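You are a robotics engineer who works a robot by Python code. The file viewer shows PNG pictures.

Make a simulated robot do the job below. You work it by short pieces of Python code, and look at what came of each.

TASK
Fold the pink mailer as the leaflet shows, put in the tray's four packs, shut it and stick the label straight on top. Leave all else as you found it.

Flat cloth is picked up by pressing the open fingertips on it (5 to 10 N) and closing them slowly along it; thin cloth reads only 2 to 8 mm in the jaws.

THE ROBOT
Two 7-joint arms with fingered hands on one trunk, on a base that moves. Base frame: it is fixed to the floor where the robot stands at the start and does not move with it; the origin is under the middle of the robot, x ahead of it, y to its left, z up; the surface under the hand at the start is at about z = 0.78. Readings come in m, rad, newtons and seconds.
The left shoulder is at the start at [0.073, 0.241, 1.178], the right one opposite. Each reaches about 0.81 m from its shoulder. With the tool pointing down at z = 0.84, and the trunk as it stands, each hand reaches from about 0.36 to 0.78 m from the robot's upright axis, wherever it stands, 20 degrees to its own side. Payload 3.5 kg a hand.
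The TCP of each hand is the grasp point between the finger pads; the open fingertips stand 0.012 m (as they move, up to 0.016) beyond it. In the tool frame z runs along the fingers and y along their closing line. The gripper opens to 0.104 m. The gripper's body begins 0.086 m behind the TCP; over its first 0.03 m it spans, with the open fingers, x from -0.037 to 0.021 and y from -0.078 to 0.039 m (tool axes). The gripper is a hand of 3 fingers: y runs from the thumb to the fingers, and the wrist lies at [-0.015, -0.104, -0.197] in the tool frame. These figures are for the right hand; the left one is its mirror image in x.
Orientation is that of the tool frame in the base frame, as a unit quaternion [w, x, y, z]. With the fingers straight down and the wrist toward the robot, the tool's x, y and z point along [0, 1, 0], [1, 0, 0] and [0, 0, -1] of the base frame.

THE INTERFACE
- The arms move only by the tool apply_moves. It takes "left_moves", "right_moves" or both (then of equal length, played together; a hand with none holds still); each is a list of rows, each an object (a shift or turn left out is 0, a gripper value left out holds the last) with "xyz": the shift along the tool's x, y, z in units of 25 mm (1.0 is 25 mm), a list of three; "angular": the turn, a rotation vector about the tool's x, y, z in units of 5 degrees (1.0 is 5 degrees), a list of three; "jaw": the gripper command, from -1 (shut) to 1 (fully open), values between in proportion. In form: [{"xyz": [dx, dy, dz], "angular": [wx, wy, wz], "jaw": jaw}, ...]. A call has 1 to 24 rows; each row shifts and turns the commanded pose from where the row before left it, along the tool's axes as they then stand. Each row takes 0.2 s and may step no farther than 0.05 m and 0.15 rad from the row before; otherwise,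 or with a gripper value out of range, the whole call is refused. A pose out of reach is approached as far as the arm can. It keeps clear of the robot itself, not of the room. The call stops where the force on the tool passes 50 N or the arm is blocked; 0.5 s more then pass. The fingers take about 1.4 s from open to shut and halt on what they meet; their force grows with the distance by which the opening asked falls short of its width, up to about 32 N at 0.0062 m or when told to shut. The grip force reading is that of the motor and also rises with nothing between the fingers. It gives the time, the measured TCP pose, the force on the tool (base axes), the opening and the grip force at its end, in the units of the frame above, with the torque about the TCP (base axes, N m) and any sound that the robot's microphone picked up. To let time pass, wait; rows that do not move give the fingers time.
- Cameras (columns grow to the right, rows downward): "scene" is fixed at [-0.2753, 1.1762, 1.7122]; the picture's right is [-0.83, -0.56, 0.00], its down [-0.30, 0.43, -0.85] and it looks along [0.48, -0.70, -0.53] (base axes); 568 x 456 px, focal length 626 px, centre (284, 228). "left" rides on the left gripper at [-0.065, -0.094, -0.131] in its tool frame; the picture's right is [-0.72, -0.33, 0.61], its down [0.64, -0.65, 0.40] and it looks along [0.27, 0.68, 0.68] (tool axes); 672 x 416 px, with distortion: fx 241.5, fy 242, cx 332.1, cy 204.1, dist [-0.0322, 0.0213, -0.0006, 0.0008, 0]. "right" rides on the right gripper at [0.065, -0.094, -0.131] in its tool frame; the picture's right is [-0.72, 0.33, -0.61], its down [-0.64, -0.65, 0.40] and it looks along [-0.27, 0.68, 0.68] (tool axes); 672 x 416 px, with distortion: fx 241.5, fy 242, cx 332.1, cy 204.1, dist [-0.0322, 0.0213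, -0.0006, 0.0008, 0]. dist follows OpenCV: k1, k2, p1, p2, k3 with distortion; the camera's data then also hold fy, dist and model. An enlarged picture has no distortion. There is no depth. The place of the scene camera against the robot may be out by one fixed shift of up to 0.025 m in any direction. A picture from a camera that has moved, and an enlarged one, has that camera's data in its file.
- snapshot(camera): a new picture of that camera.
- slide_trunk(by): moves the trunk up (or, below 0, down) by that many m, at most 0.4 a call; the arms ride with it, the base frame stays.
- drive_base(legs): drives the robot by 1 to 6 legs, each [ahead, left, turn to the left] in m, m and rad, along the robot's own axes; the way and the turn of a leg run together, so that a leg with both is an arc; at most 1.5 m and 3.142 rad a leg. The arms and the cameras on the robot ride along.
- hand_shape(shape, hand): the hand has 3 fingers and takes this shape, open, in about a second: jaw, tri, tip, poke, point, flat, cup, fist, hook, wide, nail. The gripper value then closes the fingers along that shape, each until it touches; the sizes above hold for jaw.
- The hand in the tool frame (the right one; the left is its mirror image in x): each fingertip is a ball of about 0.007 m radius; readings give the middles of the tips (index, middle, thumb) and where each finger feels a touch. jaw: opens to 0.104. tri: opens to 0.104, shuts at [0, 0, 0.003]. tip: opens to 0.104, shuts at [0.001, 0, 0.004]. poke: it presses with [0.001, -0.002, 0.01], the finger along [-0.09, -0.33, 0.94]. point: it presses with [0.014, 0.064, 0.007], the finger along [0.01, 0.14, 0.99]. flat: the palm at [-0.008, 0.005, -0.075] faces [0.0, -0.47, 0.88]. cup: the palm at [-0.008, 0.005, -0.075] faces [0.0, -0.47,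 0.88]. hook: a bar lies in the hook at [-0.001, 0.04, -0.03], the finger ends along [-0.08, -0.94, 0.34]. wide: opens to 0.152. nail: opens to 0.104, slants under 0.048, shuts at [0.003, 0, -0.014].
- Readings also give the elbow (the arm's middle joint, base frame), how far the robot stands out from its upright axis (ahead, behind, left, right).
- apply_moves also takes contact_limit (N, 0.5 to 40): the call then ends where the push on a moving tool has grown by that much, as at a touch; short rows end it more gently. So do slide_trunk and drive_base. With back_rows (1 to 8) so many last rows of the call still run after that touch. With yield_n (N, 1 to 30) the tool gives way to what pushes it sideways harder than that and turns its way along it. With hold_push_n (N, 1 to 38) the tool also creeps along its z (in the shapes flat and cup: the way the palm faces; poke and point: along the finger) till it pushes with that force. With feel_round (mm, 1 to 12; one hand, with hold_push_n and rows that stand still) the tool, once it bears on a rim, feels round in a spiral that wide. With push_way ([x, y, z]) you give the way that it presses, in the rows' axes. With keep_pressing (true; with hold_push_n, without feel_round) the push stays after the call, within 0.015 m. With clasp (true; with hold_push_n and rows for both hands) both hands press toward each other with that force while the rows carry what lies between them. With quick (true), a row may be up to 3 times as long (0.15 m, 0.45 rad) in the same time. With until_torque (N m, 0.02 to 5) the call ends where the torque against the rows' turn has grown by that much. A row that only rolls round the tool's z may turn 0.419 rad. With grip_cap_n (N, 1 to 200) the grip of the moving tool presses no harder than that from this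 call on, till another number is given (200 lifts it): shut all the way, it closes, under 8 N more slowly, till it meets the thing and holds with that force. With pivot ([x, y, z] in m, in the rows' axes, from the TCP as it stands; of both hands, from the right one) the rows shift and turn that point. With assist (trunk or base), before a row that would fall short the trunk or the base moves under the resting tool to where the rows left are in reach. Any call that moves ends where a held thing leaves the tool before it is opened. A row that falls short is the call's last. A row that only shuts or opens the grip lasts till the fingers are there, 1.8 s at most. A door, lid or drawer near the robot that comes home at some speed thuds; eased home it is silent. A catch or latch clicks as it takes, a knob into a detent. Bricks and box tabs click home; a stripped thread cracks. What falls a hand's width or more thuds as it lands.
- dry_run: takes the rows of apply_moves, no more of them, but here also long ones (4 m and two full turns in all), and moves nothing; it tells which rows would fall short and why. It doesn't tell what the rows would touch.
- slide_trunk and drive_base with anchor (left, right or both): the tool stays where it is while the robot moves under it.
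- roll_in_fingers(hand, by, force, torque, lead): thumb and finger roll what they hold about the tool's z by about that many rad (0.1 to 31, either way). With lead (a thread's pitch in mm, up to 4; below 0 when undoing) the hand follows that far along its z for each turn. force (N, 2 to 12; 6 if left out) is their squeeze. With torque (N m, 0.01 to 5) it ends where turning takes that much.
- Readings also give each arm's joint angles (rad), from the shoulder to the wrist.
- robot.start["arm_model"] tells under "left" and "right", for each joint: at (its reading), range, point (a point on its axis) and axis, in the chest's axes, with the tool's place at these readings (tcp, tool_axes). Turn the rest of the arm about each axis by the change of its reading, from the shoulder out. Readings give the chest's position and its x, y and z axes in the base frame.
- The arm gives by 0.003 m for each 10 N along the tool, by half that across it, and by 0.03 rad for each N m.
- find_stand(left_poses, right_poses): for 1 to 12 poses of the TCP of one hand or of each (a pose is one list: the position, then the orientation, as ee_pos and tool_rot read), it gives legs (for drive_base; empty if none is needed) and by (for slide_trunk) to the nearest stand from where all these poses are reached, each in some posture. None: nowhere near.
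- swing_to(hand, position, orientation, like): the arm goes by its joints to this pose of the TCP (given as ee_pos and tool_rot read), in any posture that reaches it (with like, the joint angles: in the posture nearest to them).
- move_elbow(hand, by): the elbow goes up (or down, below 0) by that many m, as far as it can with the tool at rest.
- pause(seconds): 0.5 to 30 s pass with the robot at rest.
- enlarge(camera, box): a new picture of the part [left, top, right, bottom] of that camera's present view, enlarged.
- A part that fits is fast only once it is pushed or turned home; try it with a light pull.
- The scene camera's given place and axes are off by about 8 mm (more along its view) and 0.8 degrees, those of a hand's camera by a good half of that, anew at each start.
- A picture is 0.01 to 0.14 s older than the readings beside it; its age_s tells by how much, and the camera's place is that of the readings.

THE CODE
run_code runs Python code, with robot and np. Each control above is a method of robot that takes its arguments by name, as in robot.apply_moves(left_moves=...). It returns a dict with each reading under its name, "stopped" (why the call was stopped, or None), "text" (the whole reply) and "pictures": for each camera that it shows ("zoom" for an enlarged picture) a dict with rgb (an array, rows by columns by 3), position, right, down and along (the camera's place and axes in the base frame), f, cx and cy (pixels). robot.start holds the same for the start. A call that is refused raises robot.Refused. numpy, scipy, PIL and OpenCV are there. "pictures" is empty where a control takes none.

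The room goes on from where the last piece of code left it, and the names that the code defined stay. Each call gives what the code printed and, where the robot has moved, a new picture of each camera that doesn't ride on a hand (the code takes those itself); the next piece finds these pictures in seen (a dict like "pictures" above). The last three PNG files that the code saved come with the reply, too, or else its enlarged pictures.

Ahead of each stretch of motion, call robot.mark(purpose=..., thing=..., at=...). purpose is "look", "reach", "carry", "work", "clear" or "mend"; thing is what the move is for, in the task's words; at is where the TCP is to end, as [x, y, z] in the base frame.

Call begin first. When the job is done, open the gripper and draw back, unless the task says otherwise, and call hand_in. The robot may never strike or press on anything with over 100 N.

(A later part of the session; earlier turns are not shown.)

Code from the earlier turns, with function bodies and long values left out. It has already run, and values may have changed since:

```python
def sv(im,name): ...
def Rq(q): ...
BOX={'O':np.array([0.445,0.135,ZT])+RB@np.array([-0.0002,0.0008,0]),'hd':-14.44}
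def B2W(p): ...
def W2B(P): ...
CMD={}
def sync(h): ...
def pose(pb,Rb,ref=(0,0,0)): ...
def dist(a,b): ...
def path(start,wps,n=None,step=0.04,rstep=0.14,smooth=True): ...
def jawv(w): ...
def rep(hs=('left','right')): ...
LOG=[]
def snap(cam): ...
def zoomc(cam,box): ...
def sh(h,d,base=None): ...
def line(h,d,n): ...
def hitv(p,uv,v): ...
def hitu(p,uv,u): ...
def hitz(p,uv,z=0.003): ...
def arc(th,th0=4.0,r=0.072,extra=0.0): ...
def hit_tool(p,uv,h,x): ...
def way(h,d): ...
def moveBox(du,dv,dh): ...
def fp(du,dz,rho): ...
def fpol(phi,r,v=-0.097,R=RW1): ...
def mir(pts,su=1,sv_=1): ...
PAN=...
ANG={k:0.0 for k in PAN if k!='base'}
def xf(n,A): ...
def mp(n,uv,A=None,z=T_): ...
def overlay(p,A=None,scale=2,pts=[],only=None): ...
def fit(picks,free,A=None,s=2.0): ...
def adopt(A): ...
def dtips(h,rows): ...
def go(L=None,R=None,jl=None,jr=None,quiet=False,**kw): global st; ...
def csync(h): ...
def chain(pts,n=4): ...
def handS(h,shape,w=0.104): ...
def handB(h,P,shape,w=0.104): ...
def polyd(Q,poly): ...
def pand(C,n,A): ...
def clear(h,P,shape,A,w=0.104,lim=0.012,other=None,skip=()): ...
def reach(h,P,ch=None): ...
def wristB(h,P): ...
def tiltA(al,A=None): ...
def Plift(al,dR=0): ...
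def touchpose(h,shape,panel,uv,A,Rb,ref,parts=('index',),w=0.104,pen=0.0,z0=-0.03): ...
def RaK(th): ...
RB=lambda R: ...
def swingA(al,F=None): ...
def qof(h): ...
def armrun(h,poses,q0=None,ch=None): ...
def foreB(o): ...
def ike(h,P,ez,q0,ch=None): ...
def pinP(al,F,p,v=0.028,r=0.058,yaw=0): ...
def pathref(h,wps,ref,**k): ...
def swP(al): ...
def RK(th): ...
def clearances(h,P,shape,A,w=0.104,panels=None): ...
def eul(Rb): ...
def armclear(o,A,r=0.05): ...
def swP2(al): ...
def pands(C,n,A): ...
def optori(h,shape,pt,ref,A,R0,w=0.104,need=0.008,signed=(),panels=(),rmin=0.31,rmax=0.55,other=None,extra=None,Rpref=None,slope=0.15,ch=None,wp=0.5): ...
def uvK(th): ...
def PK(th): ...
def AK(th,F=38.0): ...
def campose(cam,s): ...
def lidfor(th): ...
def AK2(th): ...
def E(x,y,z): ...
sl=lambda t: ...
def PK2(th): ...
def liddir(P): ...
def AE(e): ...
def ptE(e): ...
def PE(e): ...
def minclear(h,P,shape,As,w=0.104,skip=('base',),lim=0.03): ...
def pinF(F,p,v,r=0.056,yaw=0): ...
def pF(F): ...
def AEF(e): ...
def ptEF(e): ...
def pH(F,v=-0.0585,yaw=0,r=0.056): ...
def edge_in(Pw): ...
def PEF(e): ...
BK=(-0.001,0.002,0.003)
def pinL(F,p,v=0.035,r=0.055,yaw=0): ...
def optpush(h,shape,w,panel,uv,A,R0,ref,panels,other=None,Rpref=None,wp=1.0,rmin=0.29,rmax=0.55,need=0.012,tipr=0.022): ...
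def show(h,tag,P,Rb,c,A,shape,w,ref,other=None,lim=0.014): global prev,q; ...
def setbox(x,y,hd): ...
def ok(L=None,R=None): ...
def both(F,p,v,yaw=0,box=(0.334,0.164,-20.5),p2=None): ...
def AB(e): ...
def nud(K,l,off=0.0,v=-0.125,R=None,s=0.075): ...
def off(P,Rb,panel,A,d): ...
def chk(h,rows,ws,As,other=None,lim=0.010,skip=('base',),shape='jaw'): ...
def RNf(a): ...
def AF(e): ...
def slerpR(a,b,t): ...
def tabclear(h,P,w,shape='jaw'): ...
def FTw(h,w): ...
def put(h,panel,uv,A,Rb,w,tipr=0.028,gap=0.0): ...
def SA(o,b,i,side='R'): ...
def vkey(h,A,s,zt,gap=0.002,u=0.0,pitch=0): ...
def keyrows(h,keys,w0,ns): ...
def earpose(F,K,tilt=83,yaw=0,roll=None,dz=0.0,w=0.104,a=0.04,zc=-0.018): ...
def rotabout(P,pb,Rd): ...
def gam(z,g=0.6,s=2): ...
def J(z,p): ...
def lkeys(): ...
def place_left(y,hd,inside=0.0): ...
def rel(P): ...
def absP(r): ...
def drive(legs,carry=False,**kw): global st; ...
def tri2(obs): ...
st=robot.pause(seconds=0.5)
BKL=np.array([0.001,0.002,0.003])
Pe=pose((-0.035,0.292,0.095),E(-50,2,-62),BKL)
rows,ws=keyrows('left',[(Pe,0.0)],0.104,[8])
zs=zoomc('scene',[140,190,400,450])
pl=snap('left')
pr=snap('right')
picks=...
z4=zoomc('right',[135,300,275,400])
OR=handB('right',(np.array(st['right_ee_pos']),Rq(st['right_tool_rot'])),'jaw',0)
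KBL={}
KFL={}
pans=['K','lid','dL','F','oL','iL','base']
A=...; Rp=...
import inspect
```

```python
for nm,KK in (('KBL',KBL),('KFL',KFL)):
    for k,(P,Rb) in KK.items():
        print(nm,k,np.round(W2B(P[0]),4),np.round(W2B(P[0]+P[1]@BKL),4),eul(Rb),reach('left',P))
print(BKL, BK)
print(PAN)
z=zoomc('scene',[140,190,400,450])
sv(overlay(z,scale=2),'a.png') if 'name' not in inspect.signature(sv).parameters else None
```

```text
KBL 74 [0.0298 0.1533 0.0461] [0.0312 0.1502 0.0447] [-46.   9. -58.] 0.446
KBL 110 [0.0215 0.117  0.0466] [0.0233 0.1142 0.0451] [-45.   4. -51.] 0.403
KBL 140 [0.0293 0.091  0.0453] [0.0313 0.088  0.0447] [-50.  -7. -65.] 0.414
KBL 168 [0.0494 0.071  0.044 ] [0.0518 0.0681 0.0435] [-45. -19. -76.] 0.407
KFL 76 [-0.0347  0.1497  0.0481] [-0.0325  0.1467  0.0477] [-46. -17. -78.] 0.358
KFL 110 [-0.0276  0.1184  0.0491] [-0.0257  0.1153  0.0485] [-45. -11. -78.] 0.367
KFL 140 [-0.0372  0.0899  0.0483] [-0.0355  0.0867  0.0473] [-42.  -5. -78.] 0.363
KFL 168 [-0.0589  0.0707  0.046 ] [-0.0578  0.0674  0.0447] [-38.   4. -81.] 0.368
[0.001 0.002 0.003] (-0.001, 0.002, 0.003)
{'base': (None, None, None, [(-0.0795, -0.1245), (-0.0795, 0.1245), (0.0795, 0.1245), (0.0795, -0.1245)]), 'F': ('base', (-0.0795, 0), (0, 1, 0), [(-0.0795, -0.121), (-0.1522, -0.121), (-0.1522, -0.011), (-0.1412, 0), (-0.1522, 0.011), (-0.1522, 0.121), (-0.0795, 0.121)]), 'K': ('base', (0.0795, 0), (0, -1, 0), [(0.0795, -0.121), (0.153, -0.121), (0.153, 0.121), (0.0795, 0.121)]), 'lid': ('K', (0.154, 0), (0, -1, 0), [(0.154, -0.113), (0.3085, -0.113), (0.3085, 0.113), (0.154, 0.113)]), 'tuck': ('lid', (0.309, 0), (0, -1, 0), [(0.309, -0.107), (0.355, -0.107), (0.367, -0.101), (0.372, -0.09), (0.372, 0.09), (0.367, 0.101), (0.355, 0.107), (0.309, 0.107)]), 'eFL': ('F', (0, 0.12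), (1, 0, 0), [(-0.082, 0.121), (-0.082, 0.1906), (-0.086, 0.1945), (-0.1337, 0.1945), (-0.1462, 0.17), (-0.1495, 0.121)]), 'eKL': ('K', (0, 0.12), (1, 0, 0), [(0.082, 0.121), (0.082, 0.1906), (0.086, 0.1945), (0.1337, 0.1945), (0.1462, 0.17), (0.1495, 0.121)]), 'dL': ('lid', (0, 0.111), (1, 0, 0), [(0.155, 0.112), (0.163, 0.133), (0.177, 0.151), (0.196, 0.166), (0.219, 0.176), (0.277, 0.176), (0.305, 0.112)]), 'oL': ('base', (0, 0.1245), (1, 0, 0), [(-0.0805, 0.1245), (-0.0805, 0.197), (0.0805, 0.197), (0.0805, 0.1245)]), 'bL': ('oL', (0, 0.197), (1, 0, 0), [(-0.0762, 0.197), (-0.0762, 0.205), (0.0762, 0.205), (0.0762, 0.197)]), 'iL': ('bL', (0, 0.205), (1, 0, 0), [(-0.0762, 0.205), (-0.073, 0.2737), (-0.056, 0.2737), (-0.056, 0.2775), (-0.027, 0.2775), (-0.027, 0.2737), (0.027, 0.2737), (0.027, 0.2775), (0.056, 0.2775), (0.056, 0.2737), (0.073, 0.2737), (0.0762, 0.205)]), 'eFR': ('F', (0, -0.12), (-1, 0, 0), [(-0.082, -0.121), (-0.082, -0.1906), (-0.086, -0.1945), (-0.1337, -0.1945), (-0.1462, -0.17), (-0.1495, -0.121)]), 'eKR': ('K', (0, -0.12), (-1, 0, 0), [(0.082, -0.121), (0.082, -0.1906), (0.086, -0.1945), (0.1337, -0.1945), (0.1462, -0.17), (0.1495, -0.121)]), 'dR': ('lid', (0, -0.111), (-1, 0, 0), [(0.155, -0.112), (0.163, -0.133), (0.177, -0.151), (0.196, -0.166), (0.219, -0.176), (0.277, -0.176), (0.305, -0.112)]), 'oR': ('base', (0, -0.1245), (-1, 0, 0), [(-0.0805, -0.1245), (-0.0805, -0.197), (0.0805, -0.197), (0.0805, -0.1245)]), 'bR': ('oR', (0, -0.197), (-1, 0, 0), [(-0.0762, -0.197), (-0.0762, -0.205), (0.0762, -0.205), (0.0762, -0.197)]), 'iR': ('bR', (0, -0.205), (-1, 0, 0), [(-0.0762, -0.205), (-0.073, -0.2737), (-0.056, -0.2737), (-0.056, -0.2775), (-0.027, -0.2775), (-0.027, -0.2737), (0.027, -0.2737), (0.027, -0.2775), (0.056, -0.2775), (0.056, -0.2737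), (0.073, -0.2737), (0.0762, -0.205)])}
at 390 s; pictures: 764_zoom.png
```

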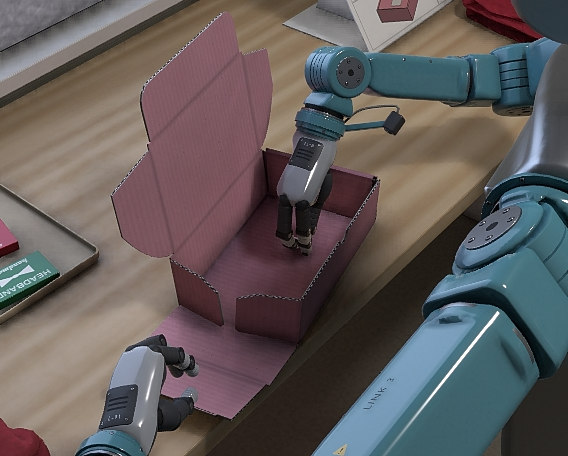

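```python
sv(overlay(z,scale=2),'a.png')
A0=dict(ANG)
Aof=lambda **k: {**ANG,**k}
P74=KBL[74][0]; pre=off(P74,None,'eKL',Aof(eKL=74),0.015)
rows=pathref('left',[pre,P74],BKL,step=0.03)
rows2=path(P74,[KBL[110][0],KBL[140][0],KBL[168][0]],step=0.014,rstep=0.1)
oth=handB('right',CMD['right'],'jaw',0.0)
print(len(rows),len(rows2))
chk('left',rows+rows2,[0]*30,[ANG],other=oth,skip=('base','eKL'))
print(ok(L=rows+rows2))
```

```text
6 9
0 [-0.024  0.272  0.087] [-49.   3. -61.] 0 0.422 []
1 [-0.011  0.249  0.078] [-49.   5. -61.] 0 0.425 []
2 [0.002 0.225 0.068] [-48.   6. -60.] 0 0.431 []
3 [0.015 0.202 0.059] [-47.   7. -59.] 0 0.438 []
4 [0.028 0.179 0.05 ] [-46.   9. -59.] 0 0.447 []
5 [0.03  0.153 0.046] [-46.   9. -58.] 0 0.446 []
6 [0.027 0.14  0.046] [-46.   7. -56.] 0 0.43 []
7 [0.024 0.126 0.046] [-46.   5. -53.] 0 0.414 []
8 [0.022 0.114 0.047] [-46.   3. -53.] 0 0.404 []
9 [0.025 0.106 0.046] [-47.  -1. -57.] 0 0.406 []
10 [0.027 0.098 0.046] [-49.  -4. -61.] 0 0.41 []
11 [0.03  0.09  0.045] [-50.  -7. -66.] 0 0.414 []
12 [0.037 0.084 0.045] [-48. -11. -69.] 0 0.411 []
13 [0.043 0.077 0.044] [-46. -15. -72.] 0 0.409 []
14 [0.049 0.071 0.044] [-45. -19. -76.] 0 0.407 []
every row is in reach
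at 390 s; pictures: scene, a.png
```

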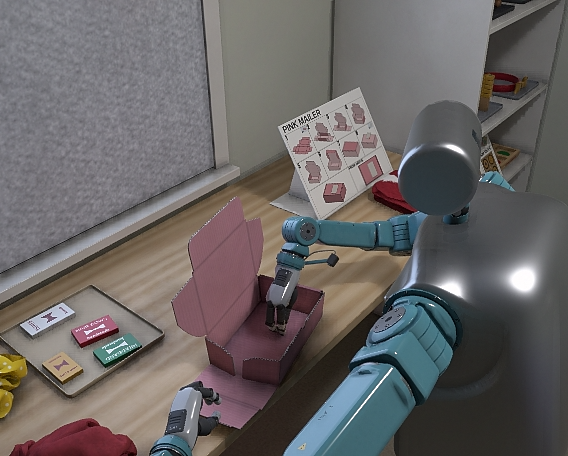

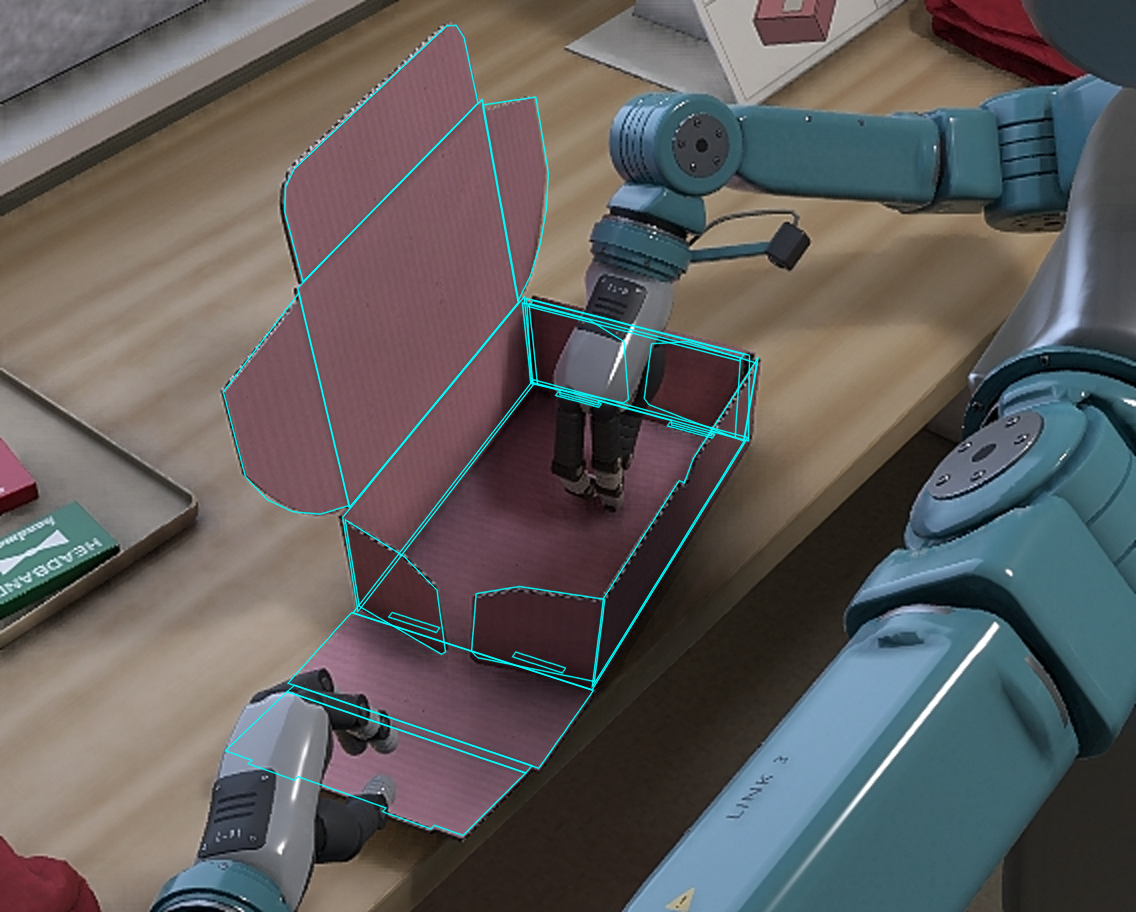

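```python
rep()
print(st['text'])
```

```text
t 390.4 stopped: None
left tcp [-0.0352  0.2952  0.0951] err [ 1.5  0.1 -0.9] 0.18 F [-0.3  0.5  0.4] w 0.0055 gf 0.1 elb [-0.29  0.57  0.3 ]
   tips [[-37.0, 284.9, 99.1], [-20.7, 289.2, 96.1], [-41.2, 301.1, 83.7]]
right tcp [-0.0178 -0.0303  0.0145] err [ 1.4 -1.2  8.9] 0.59 F [-0.6 -4.7 19.8] w 0.0002 gf 11.8 elb [-0.21 -0.34  0.13]
   tips [[-24.4, -25.5, 11.0], [-6.4, -29.8, 11.8], [-17.9, -32.1, 12.2]]
   >> right_still pressing with: 20
   >> right_touch: [-, -, [0.0027, -0.0025, 0.0083]]
   >> left joints allow a turn about the tool's z of: [4.887, -2.094]
time: 390.4
left_ee_pos: [0.264, 0.6127, 0.8751]
left_tool_rot: [0.415, 0.86, 0.286, -0.083]
left_ft_force: [-0.4, 0.4, 0.4]
left_moment: [0.01, 0.01, 0.01]
left_gripper_width: 0.0055
left_finger_force: 0.1
left_shape: jaw
left_fingertips: [[-0.0059, 0.0079, 0.0054], [0.0108, 0.011, 0.0034], [0.0007, -0.0138, 0.0031]]
left_joint angles: [1.066, 1.496, -1.44, 1.726, 0.098, 0.997, 1.354]
left_elbow: [-0.0361, 0.8346, 1.0796]
right_ee_pos: [0.3371, 0.295, 0.7945]
right_tool_rot: [-0.004, -0.048, 0.997, 0.056]
right_ft_force: [0.2, -4.7, 19.8]
right_still pressing with: 20
right_moment: [-0.15, 0.08, 0.02]
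right_gripper_width: 0.0002
right_finger_force: 11.8
right_shape: jaw
right_fingertips: [[0.007, 0.0038, 0.004], [-0.0113, 0.001, 0.0028], [0.0, -0.0021, 0.0021]]
right_touch: [-, -, [0.0027, -0.0025, 0.0083]]
right_joint angles: [0.918, 0.456, -0.841, 1.768, 1.307, -1.29, -0.67]
right_elbow: [0.1981, -0.04, 0.9106]
left joints allow a turn about the tool's z of: [4.887, -2.094]
trunk travel left (down, up): [-0.209, 0.545]
robot x, y, heading: [-0.1225, 0.288, 0.086]
stands out: [0.526, 0.24, 0.594, 0.428]
chest position: [-0.0492, 0.2934, 1.1169]
chest axes: [[0.9739, 0.084, -0.2107], [-0.0859, 0.9963, 0.0003], [0.2099, 0.0178, 0.9776]]
at 390 s; pictures: none, as the robot has not moved
```

```python
robot.mark(purpose="mend",thing="back-left ear of the mailer",at=rows2[-1][0].tolist())
go(L=rows+rows2,jl=-1)
st=robot.pause(seconds=3.0); LOG.append(st); rep(('left',))
z=zoomc('scene',[140,190,400,450]); sv(overlay(z,Aof(eKL=168),only=['eKL','K','eFL','oL']),'a.png')
```

```text
t 393.8 stopped: None
left tcp [0.0498 0.0714 0.0424] err [ 0.4  0.4 -1.6] 0.35 F [-0.9 -0.4 -0.3] w 0.0 gf 10.2 elb [-0.2   0.48  0.17]
   tips [[46.9, 63.9, 42.9], [61.5, 72.9, 41.2], [50.5, 73.7, 38.1]]
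   >> left_touch: [-, [0.0177, 0.0194, -0.002], -]
   >> right_still pressing with: 20
   >> right_touch: [-, -, [0.0018, -0.0029, 0.0081]]
   >> left joints allow a turn about the tool's z of: [4.363, -2.618]
t 396.8 stopped: None
left tcp [0.0495 0.0715 0.0425] err [ 0.1  0.5 -1.5] 0.22 F [-0.2 -0.5  0. ] w 0.0 gf 10.1 elb [-0.2   0.48  0.17]
   tips [[46.6, 64.0, 43.0], [61.2, 72.9, 41.2], [50.2, 73.7, 38.2]]
   >> left_mean force: [-0.73, -0.06, -0.04]
   >> left_touch: [-, [0.0176, 0.0191, -0.0014], -]
   >> right_mean force: [-0.49, -4.41, 19.8]
   >> right_still pressing with: 20
   >> right_touch: [-, -, [0.0017, -0.0031, 0.0082]]
at 397 s; pictures: scene, a.png
```

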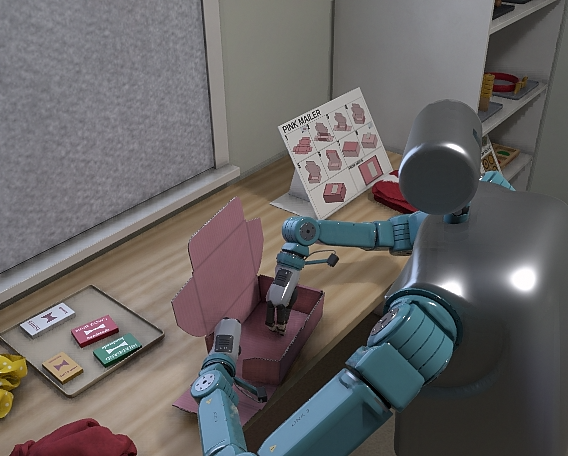

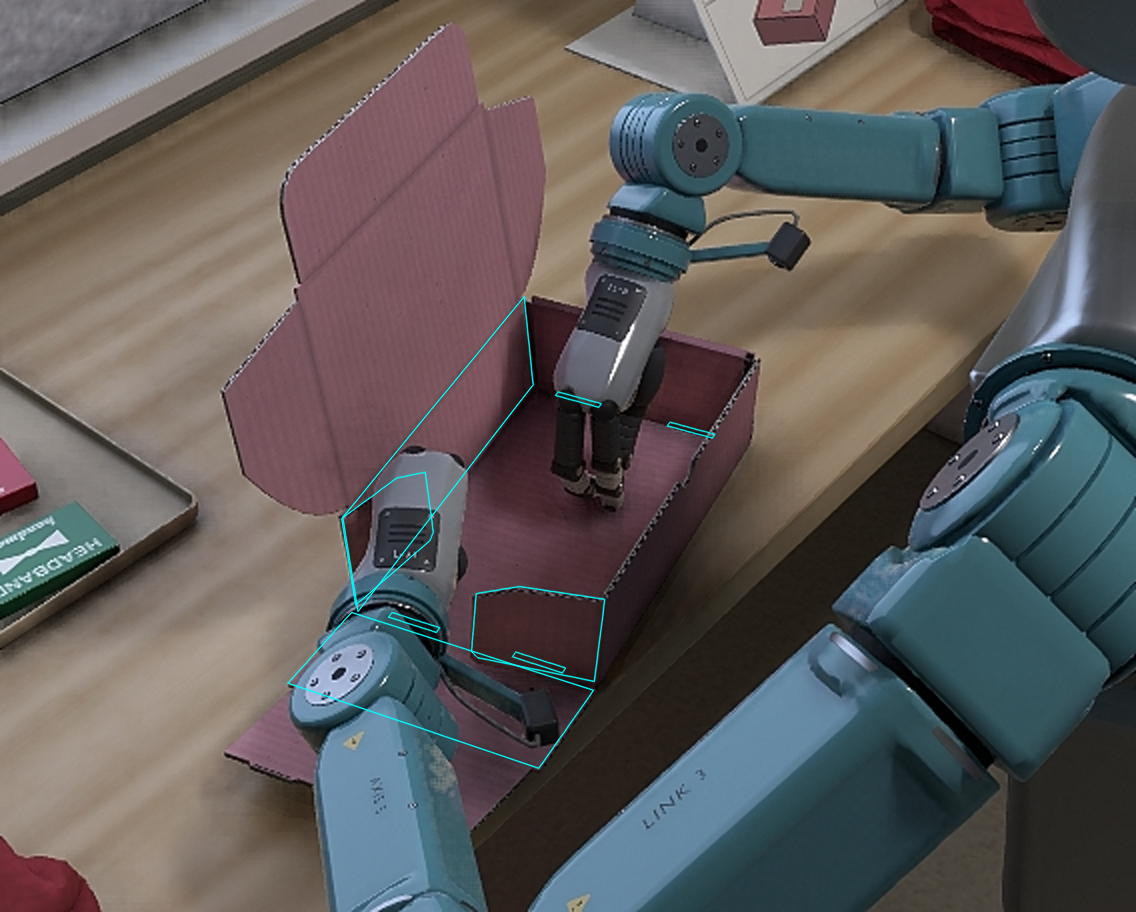

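```python
pr=snap('right'); pl=snap('left')
sv(gam(overlay(pr,Aof(eKL=168),only=['eKL','K','eFL','oL'])),'a.png'); sv(gam(overlay(pl,Aof(eKL=168),only=['eKL','K','eFL','oL'])),'b.png')
```

```text
Traceback (most recent call last):
  File "code222", line 2, in <module>
    sv(gam(overlay(pr,Aof(eKL=168),only=['eKL','K','eFL','oL'])),'a.png'); sv(gam(overlay(pl,Aof(eKL=168),only=['eKL','K','eFL','oL'])),'b.png')
       ~~~^^^^^^^^^^^^^^^^^^^^^^^^^^^^^^^^^^^^^^^^^^^^^^^^^^^^^^
  File "code191", line 8, in gam
    def gam(z,g=0.6,s=2): return cv2.resize((255*(z['rgb']/255.)**g).astype(np.uint8),None,fx=s,fy=s,interpolation=cv2.INTER_CUBIC)
                                                  ~^^^^^^^
IndexError: only integers, slices (`:`), ellipsis (`...`), numpy.newaxis (`None`) and integer or boolean arrays are valid indices
at 397 s; pictures: none, as the robot has not moved
```

```python
def bright(p,g=0.6): 
    q=dict(p); q['rgb']=(255*(p['rgb']/255.)**g).astype(np.uint8); return q
sv(overlay(bright(pr),Aof(eKL=168),only=['eKL','K','eFL','oL']),'a.png'); sv(overlay(bright(pl),Aof(eKL=168),only=['eKL','K','eFL','oL']),'b.png')
```

```text
at 397 s; pictures: a.png, b.png
```

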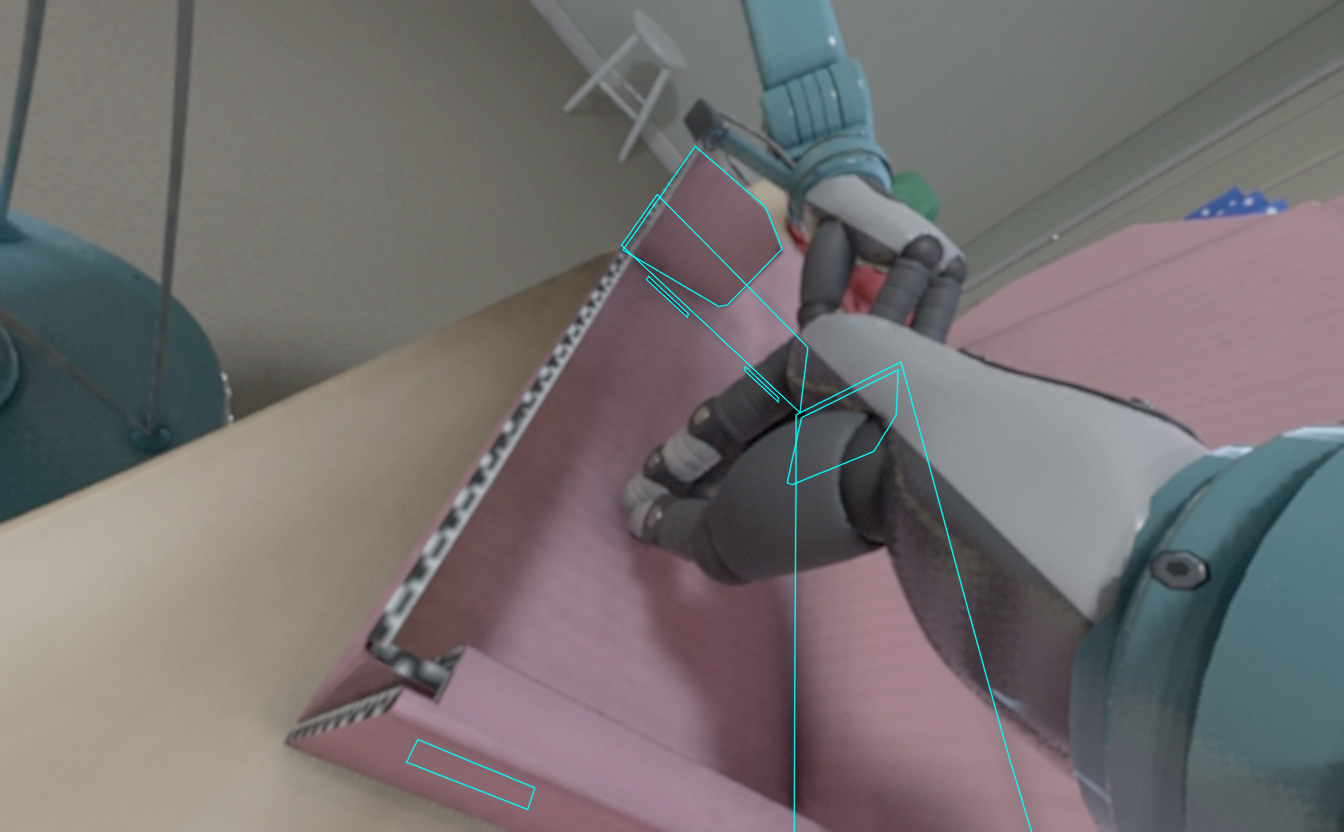

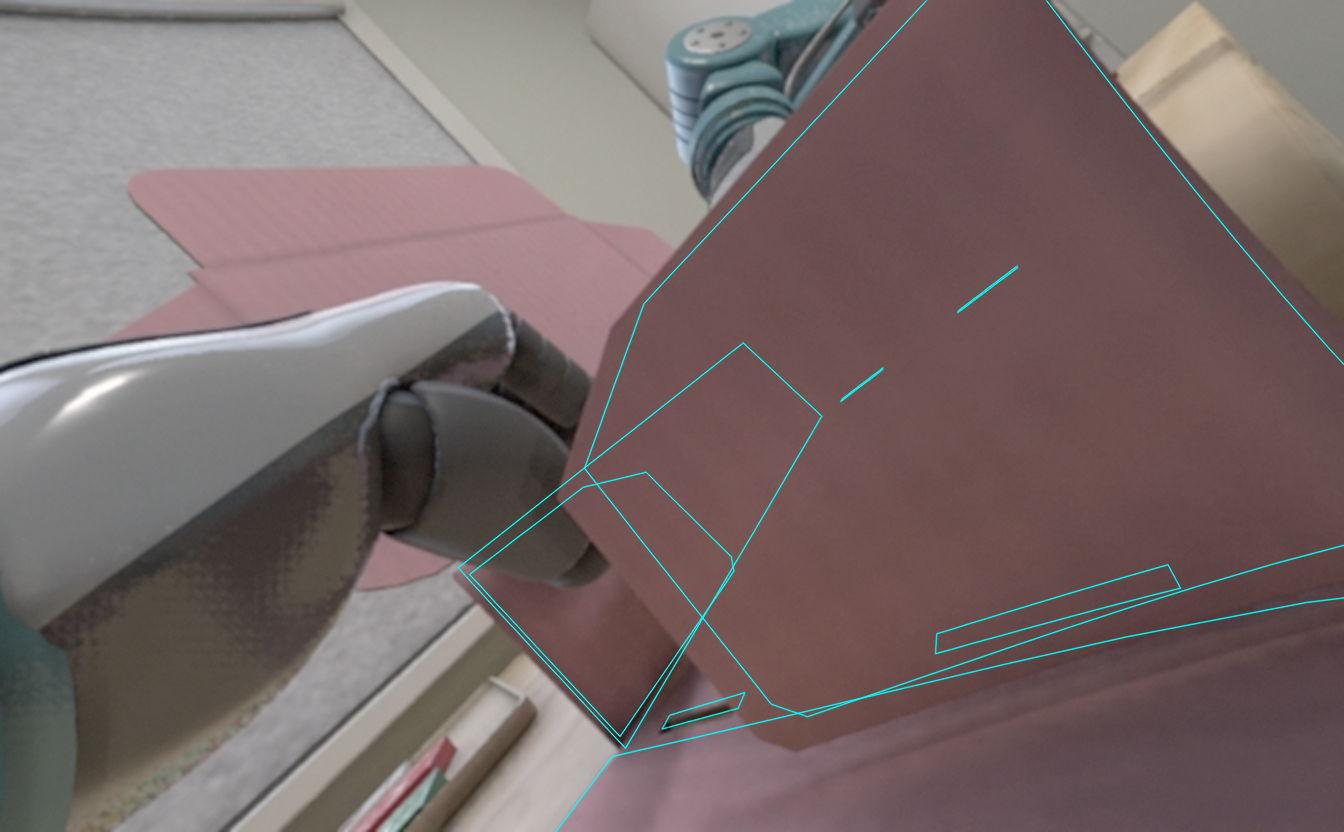

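```python
o=lambda K,n,k,d: off(K[k][0],None,n,Aof(**{n:k}),d)
back=path(CMD['left'],[o(KBL,'eKL',140,0.002),o(KBL,'eKL',110,0.002),o(KBL,'eKL',74,0.004)],step=0.025,rstep=0.14)
over=path(back[-1],[o(KFL,'eFL',76,0.008)],step=0.03,rstep=0.14)
push=path(over[-1],[KFL[76][0],KFL[110][0],KFL[140][0],KFL[168][0],sh('left',(-0.003,0,0),KFL[168][0])],step=0.016,rstep=0.1)
rows=back+over+push; print(len(back),len(over),len(push))
chk('left',back+over,[0]*30,[Aof(eKL=88)],other=oth,skip=('base','eKL'))
chk('left',push,[0]*30,[Aof(eKL=88),Aof(eKL=80)],other=oth,skip=('base','eFL'))
print(ok(L=rows))
```

```text
7 5 7
0 [0.041 0.079 0.045] [-47. -14. -72.] 0 0.409 []
1 [0.033 0.087 0.045] [-49.  -9. -68.] 0 0.412 []
2 [0.027 0.097 0.046] [-49.  -5. -63.] 0 0.411 []
3 [0.024 0.107 0.046] [-47.  -1. -57.] 0 0.406 []
4 [0.021 0.117 0.047] [-46.   3. -52.] 0 0.404 []
5 [0.025 0.136 0.046] [-46.   6. -55.] 0 0.423 []
6 [0.031 0.157 0.046] [-46.   9. -58.] 0 0.448 []
7 [0.017 0.157 0.046] [-45.   4. -62.] 0 0.427 []
8 [0.004 0.157 0.047] [-45.  -1. -66.] 0 0.408 [(10, 'index', 'eFL')]
9 [-0.01   0.157  0.047] [-45.  -6. -70.] 0 0.39 [(2, 'index', 'eFL')]
10 [-0.023  0.157  0.048] [-45. -11. -74.] 0 0.373 [(5, 'index', 'eFL'), (8, 'middle', 'eFL')]
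11 [-0.037  0.157  0.048] [-46. -17. -78.] 0 0.359 [(8, 'index', 'eFL'), (9, 'middle', 'eFL')]
0 [-0.033  0.143  0.048] [-46. -16. -78.] 0 0.36 []
1 [-0.03   0.129  0.049] [-45. -13. -78.] 0 0.364 []
2 [-0.029  0.115  0.049] [-45. -10. -78.] 0 0.367 []
3 [-0.033  0.101  0.049] [-43.  -7. -78.] 0 0.365 []
4 [-0.039  0.088  0.048] [-41.  -4. -78.] 0 0.364 []
5 [-0.05   0.078  0.047] [-40.   0. -80.] 0 0.366 []
6 [-0.062  0.071  0.046] [-38.   4. -81.] 0 0.365 [(9, 'index', 'F'), (9, 'thumb', 'F')]
every row is in reach
at 397 s; pictures: scene
```

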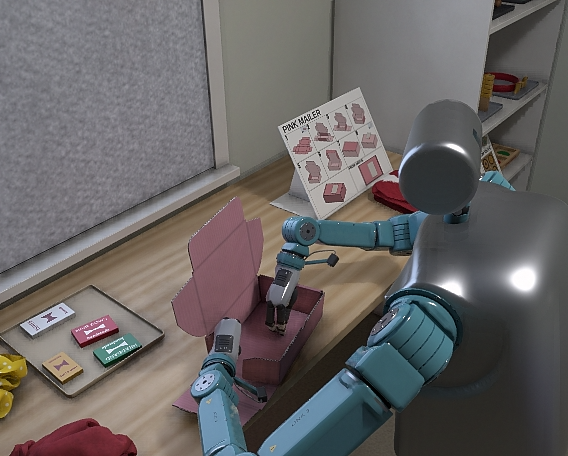

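```python
back=path(CMD['left'],[o(KBL,'eKL',140,0.002),o(KBL,'eKL',110,0.002),sh('left',(-0.012,0.008,0),KBL[74][0])],step=0.025,rstep=0.14)
over=path(back[-1],[sh('left',(0.008,0.017,0),KFL[76][0])],step=0.03,rstep=0.14)
push=path(over[-1],[KFL[76][0],KFL[110][0],KFL[140][0],KFL[168][0],sh('left',(-0.003,0,0),KFL[168][0])],step=0.016,rstep=0.1)
rows=back+over+push; print(len(rows))
robot.mark(purpose="mend",thing="front-left ear of the mailer",at=rows[-1][0].tolist())
go(L=rows,jl=-1)
st=robot.pause(seconds=4.0); LOG.append(st); rep(('left',))
pr=snap('right')
z=zoomc('scene',[140,190,400,450]); sv(overlay(z,Aof(eKL=88,eFL=170),only=['eKL','K','eFL','oL','F']),'a.png')
sv(overlay(bright(pr),Aof(eKL=88,eFL=170),only=['eKL','K','eFL','oL']),'b.png')
```

```text
20
t 401.2 stopped: None
left tcp [-0.0615  0.0721  0.0446] err [ 0.3  1.4 -1.4] 0.17 F [0.5 0.  0. ] w 0.0 gf 9.5 elb [-0.18  0.5   0.25]
   tips [[-66.6, 65.9, 45.1], [-50.6, 70.1, 40.6], [-61.0, 74.7, 40.5]]
   >> right_still pressing with: 20
   >> right_touch: [-, -, [0.0019, -0.0029, 0.0083]]
   >> left joints allow a turn about the tool's z of: [4.712, -2.967]
t 405.2 stopped: None
left tcp [-0.0614  0.0721  0.0447] err [ 0.4  1.4 -1.3] 0.17 F [0.8 0.6 0.9] w 0.0 gf 10.2 elb [-0.18  0.5   0.25]
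   tips [[-66.5, 65.9, 45.2], [-50.5, 70.1, 40.7], [-60.9, 74.7, 40.6]]
   >> left_mean force: [0.61, 0.65, 0.1]
   >> right_mean force: [-0.47, -4.48, 19.73]
   >> right_still pressing with: 20
   >> right_touch: [-, -, [0.0013, -0.0027, 0.007]]
at 405 s; pictures: scene, a.png, b.png
```

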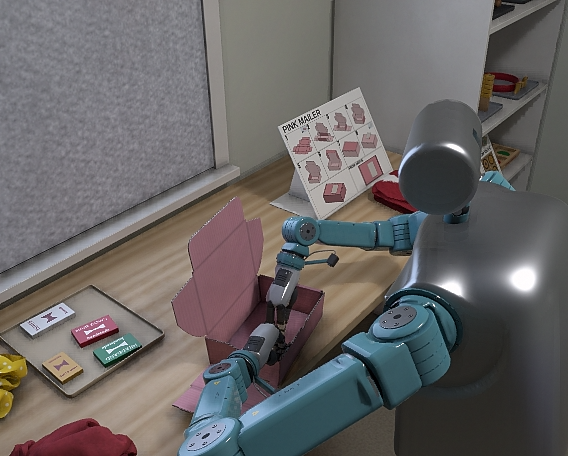

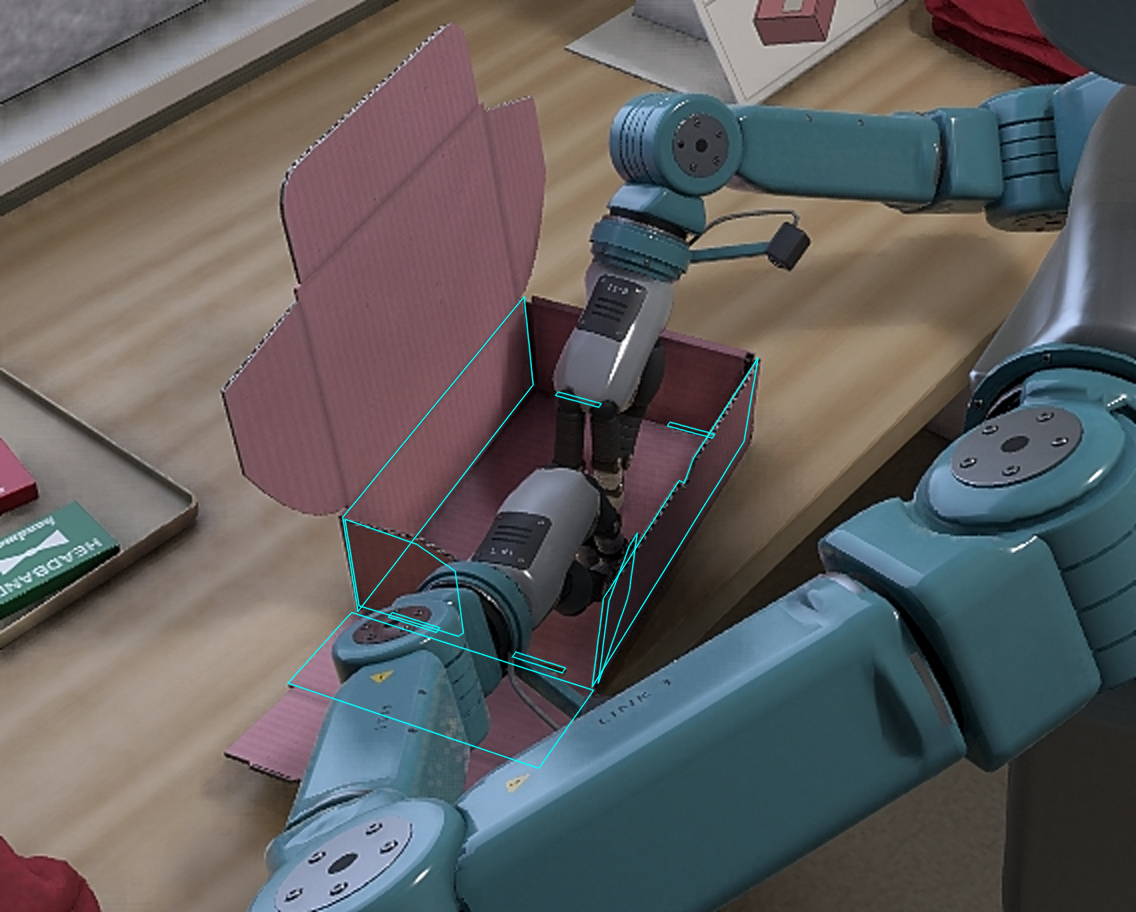

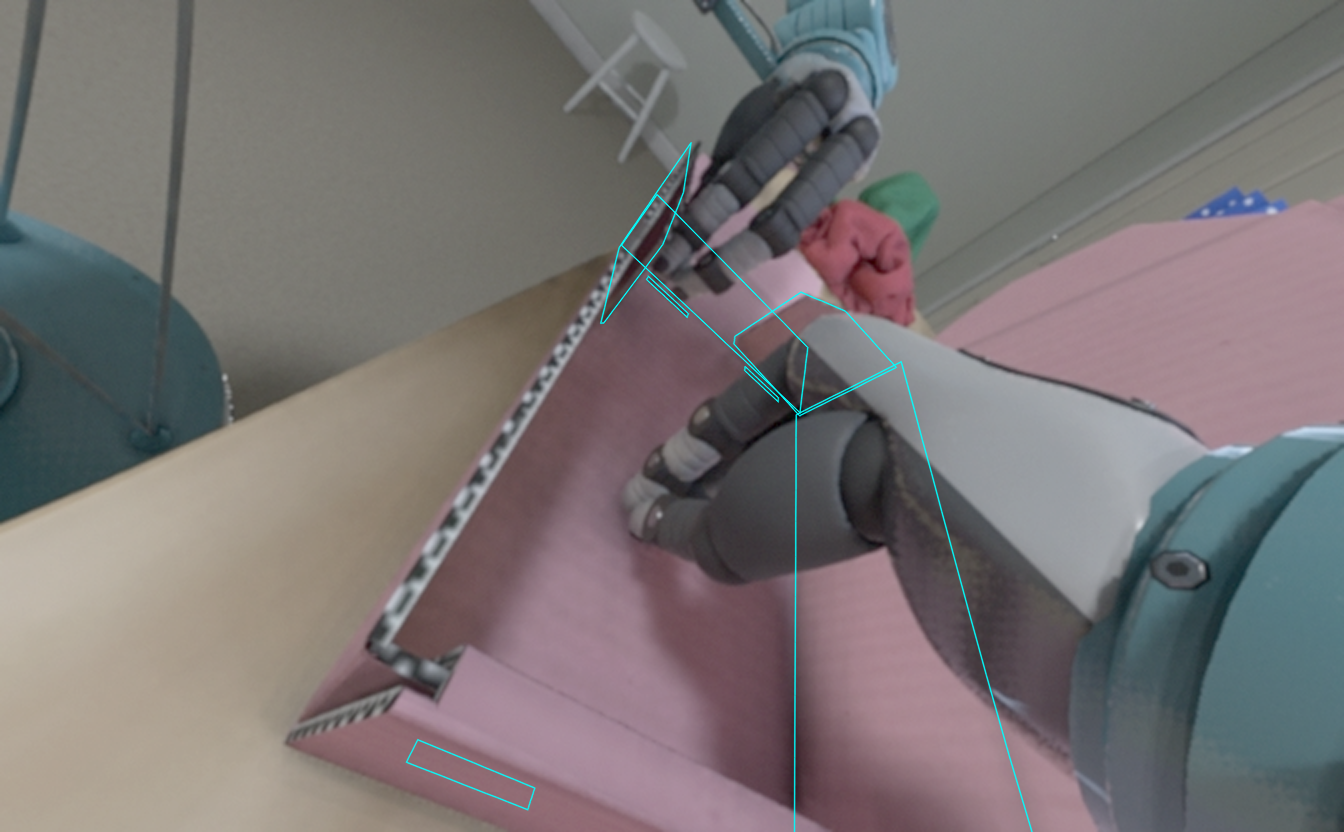

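```python
ANG['eKL']=91; ANG['eFL']=89
K=lkeys()
for i,(P,w,A) in enumerate(K):
    tt=[W2B(P[0]+P[1]@np.array(x)) for x in (FTw('left',w),(0,-w/2-0.008,0.002))]
    print(i,np.round(W2B(P[0]),3),eul(RB(P[1])),round(w,3),'fing',np.round(tt[0],3),'thumb',np.round(tt[1],3),np.round(edge_in(B2W(np.array(tt))),3),[A[k] for k in('oL','bL','iL')],reach('left',P))
print(np.round([mp('iL',(u,0.2737),ANG,z=0) for u in(-0.073,0,0.073)],4))
```

```text
0 [-0.097  0.317 -0.062] [-62. -15. -55.] 0.104 fing [-0.061  0.3   -0.019] thumb [-0.129  0.33  -0.111] [-0.021 -0.095] [0, 0, 0] 0.494
1 [-0.098  0.277 -0.069] [-62. -15. -55.] 0.104 fing [-0.062  0.26  -0.025] thumb [-0.13   0.29  -0.117] [-0.012 -0.086] [0, 0, 0] 0.48
2 [-0.096  0.279 -0.039] [-62. -14. -57.] 0.104 fing [-0.062  0.261  0.005] thumb [-0.127  0.294 -0.088] [-0.012 -0.084] [8, 4, 3] 0.461
3 [-0.084  0.268  0.013] [-60. -12. -62.] 0.104 fing [-0.054  0.246  0.058] thumb [-0.111  0.288 -0.037] [-0.001 -0.067] [25, 8, 7] 0.424
4 [-0.069  0.238  0.059] [-57.  -8. -70.] 0.104 fing [-0.046  0.209  0.104] thumb [-0.089  0.265  0.009] [ 0.017 -0.04 ] [48, 9, 8] 0.397
5 [-0.053  0.199  0.084] [-53.  -4. -78.] 0.104 fing [-0.038  0.163  0.128] thumb [-0.066  0.232  0.036] [ 0.036 -0.008] [70, 9, 8] 0.386
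6 [-0.038  0.151  0.091] [-48.   0. -85.] 0.104 fing [-0.03   0.109  0.132] thumb [-0.043  0.189  0.045] [0.058 0.024] [90, 13, 12] 0.389
7 [-0.025  0.125  0.084] [-40.   0. -90.] 0.095 fing [-0.022  0.081  0.116] thumb [-0.025  0.166  0.047] [0.072 0.048] [91, 33, 22] 0.39
8 [-0.017  0.103  0.067] [-32.   0. -90.] 0.072 fing [-0.014  0.065  0.086] thumb [-0.017  0.14   0.041] [0.084 0.062] [91, 58, 31] 0.39
9 [-0.011  0.102  0.051] [-19.   0. -90.] 0.055 fing [-0.008  0.068  0.059] thumb [-0.011  0.134  0.037] [0.089 0.069] [91, 72, 47] 0.385
10 [-0.006  0.108  0.039] [ -6.   0. -90.] 0.035 fing [-0.003  0.084  0.038] thumb [-0.006  0.133  0.034] [0.09  0.075] [91, 75, 74] 0.385
11 [-0.003  0.114  0.035] [  0.   0. -90.] 0.022 fing [0.    0.097 0.032] thumb [-0.003  0.133  0.033] [0.09  0.077] [91, 78, 88] 0.388
12 [-0.003  0.119  0.035] [  4.   0. -90.] 0.011 fing [0.    0.107 0.031] thumb [-0.003  0.133  0.034] [0.087 0.077] [91, 82, 97] 0.387
[[-0.073   0.2708  0.0287]
 [ 0.      0.2708  0.0287]
 [ 0.073   0.2708  0.0287]]
at 405 s; pictures: none, as the robot has not moved
```

```python
back=path(CMD['left'],[o(KFL,'eFL',140,0.002),o(KFL,'eFL',110,0.002),sh('left',(0.0,0.004,0.003),KFL[76][0])],step=0.028,rstep=0.14)
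FP=lambda pb,Rb,w: (pose(pb,Rb,FTw('left',w)),w)
keys=[FP((-0.040,0.225,0.075),E(-50,-16,-72),0.0),FP((-0.058,0.295,0.070),E(-56,-15,-64),0.04),FP((-0.068,0.308,0.028),E(-60,-14,-59),0.085),FP((-0.066,0.298,-0.004),E(-62,-14,-57),0.104),FP((-0.064,0.262,-0.004),E(-62,-14,-57),0.104)]
sav=CMD['left']; CMD['left']=back[-1]
r2,w2=keyrows('left',keys,0.0,[3,3,3,2,2]); CMD['left']=sav
rows=back+r2; ws=[0]*len(back)+w2; print(len(rows))
chk('left',rows,ws,[ANG],other=oth,skip=('base','eFL'))
print([tabclear('left',P,w) for P,w in zip(rows,ws)])
print([round(dist(a,b)[0],3) for a,b in zip([CMD['left']]+rows,rows)])
print(ok(L=rows))
```

```text
17
0 [-0.043  0.085  0.048] [-41.  -3. -79.] 0 0.364 []
1 [-0.031  0.106  0.049] [-43.  -8. -78.] 0 0.366 []
2 [-0.029  0.129  0.05 ] [-45. -13. -78.] 0 0.365 []
3 [-0.035  0.154  0.051] [-46. -17. -78.] 0 0.357 []
4 [-0.038  0.179  0.058] [-47. -16. -76.] 0.0 0.359 []
5 [-0.042  0.205  0.065] [-49. -16. -74.] 0.0 0.363 []
6 [-0.046  0.23   0.072] [-50. -16. -72.] 0.0 0.368 []
7 [-0.055  0.256  0.065] [-52. -16. -69.] 0.013 0.381 []
8 [-0.064  0.282  0.058] [-54. -15. -67.] 0.027 0.396 []
9 [-0.073  0.308  0.051] [-56. -15. -64.] 0.04 0.412 []
10 [-0.081  0.314  0.031] [-57. -15. -62.] 0.055 0.427 [(-6, 'thumb', 'table'), (-6, 'wrist', 'table')]
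11 [-0.088  0.32   0.011] [-59. -14. -61.] 0.07 0.442 [(-32, 'thumb', 'table'), (-30, 'wrist', 'table'), (-3, 'cam', 'table')]
12 [-0.096  0.326 -0.009] [-60. -14. -59.] 0.085 0.459 [(-58, 'thumb', 'table'), (-54, 'wrist', 'table'), (-23, 'cam', 'table'), (-8, 'palm2', 'table')]
13 [-0.098  0.321 -0.028] [-61. -14. -58.] 0.095 0.471 [(-81, 'thumb', 'table'), (-77, 'wrist', 'table'), (-43, 'cam', 'table'), (-31, 'palm2', 'table')]
14 [-0.1    0.316 -0.048] [-62. -14. -57.] 0.104 0.485 [(-104, 'thumb', 'table'), (-100, 'wrist', 'table'), (-63, 'cam', 'table'), (-53, 'palm2', 'table')]
15 [-0.099  0.298 -0.048] [-62. -14. -57.] 0.104 0.476 [(-104, 'thumb', 'table'), (-100, 'wrist', 'table'), (-63, 'cam', 'table'), (-53, 'palm2', 'table')]
16 [-0.098  0.28  -0.048] [-62. -14. -57.] 0.104 0.468 [(-104, 'thumb', 'table'), (-100, 'wrist', 'table'), (-63, 'cam', 'table'), (-53, 'palm2', 'table')]
[(33, 'thumb'), (33, 'thumb'), (34, 'thumb'), (35, 'thumb'), (42, 'thumb'), (49, 'thumb'), (56, 'thumb'), (45, 'thumb'), (41, 'thumb'), (47, 'thumb'), (49, 'middle'), (38, 'middle'), (28, 'middle'), (17, 'middle'), (13, 'middle'), (7, 'middle'), (2, 'middle')]
[np.float64(0.024), np.float64(0.023), np.float64(0.024), np.float64(0.025), np.float64(0.027), np.float64(0.027), np.float64(0.027), np.float64(0.028), np.float64(0.028), np.float64(0.028), np.float64(0.022), np.float64(0.022), np.float64(0.022), np.float64(0.02), np.float64(0.02), np.float64(0.018), np.float64(0.018)]
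every row is in reach
at 405 s; pictures: scene
```

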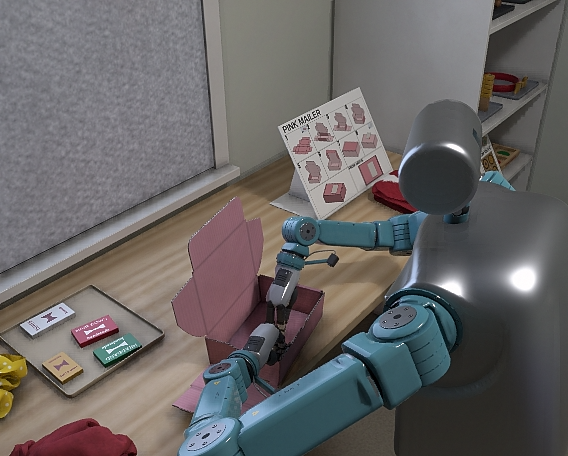

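```python
def chk2(h,rows,ws,As,other=None,lim=0.010,skip=('base',),shape='jaw'):
    for i,(P,w) in enumerate(zip(rows,ws)):
        out=[]
        for A in As: out+=[x for x in clear(h,P,shape,A,w=w,lim=lim,other=other,skip=skip) if x[2]!='table']
        s_=set(); res=[]
        for x in sorted(out):
            if x[1:] not in s_: res.append(x); s_.add(x[1:])
        print(i,np.round(W2B(P[0]),3),eul(RB(P[1])),round(w,3),reach(h,P),'tab',tabclear(h,P,w,shape),res[:4])
keys[-1]=FP((-0.065,0.263,-0.004),E(-62,-14,-57),0.104)
sav=CMD['left']; CMD['left']=back[-1]
r2,w2=keyrows('left',keys,0.0,[3,3,3,2,2]); CMD['left']=sav
rows=back+r2; ws=[0]*len(back)+w2
chk2('left',rows[7:],ws[7:],[ANG],other=oth)
bad=[x for P,w in zip(rows[4:-1],ws[4:-1]) for x in clear('left',P,'jaw',ANG,w=w,lim=0.003) if x[2]!='table']
print(bad)
if not bad:
    robot.mark(purpose="reach",thing="left side wall of the mailer",at=rows[-1][0].tolist())
    go(L=rows,jl=[jawv(w) for w in ws])
    pr=snap('right'); z=zoomc('scene',[140,190,400,450]); sv(overlay(z,ANG,only=['eKL','K','eFL','oL','F','iL']),'a.png')
    sv(overlay(bright(pr),ANG,only=['eKL','K','eFL','oL']),'b.png')
```

```text
0 [-0.055  0.256  0.065] [-52. -16. -69.] 0.013 0.381 tab (45, 'thumb') []
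1 [-0.064  0.282  0.058] [-54. -15. -67.] 0.027 0.396 tab (41, 'thumb') []
2 [-0.073  0.308  0.051] [-56. -15. -64.] 0.04 0.412 tab (47, 'thumb') []
3 [-0.081  0.314  0.031] [-57. -15. -62.] 0.055 0.427 tab (49, 'middle') []
4 [-0.088  0.32   0.011] [-59. -14. -61.] 0.07 0.442 tab (38, 'middle') []
5 [-0.096  0.326 -0.009] [-60. -14. -59.] 0.085 0.459 tab (28, 'middle') []
6 [-0.098  0.321 -0.028] [-61. -14. -58.] 0.095 0.471 tab (17, 'middle') []
7 [-0.1    0.316 -0.048] [-62. -14. -57.] 0.104 0.485 tab (13, 'middle') []
8 [-0.1    0.299 -0.048] [-62. -14. -57.] 0.104 0.476 tab (8, 'middle') []
9 [-0.099  0.281 -0.048] [-62. -14. -57.] 0.104 0.468 tab (3, 'middle') [(9, 'index', 'iL')]
[]
t 409.1 stopped: None
left tcp [-0.0996  0.2822 -0.0487] err [-0.4  1.1 -0.6] 0.25 F [ 0.4 -0.2  0.2] w 0.1014 gf 0.0 elb [-0.31  0.54  0.2 ]
   tips [[-74.5, 261.0, -2.6], [-59.9, 266.8, -7.8], [-129.8, 296.7, -96.9]]
   >> right_still pressing with: 20
   >> right_touch: [-, -, [0.0017, -0.0025, 0.007]]
   >> left joints allow a turn about the tool's z of: [4.014, -1.92]
at 409 s; pictures: scene, a.png, b.png
```

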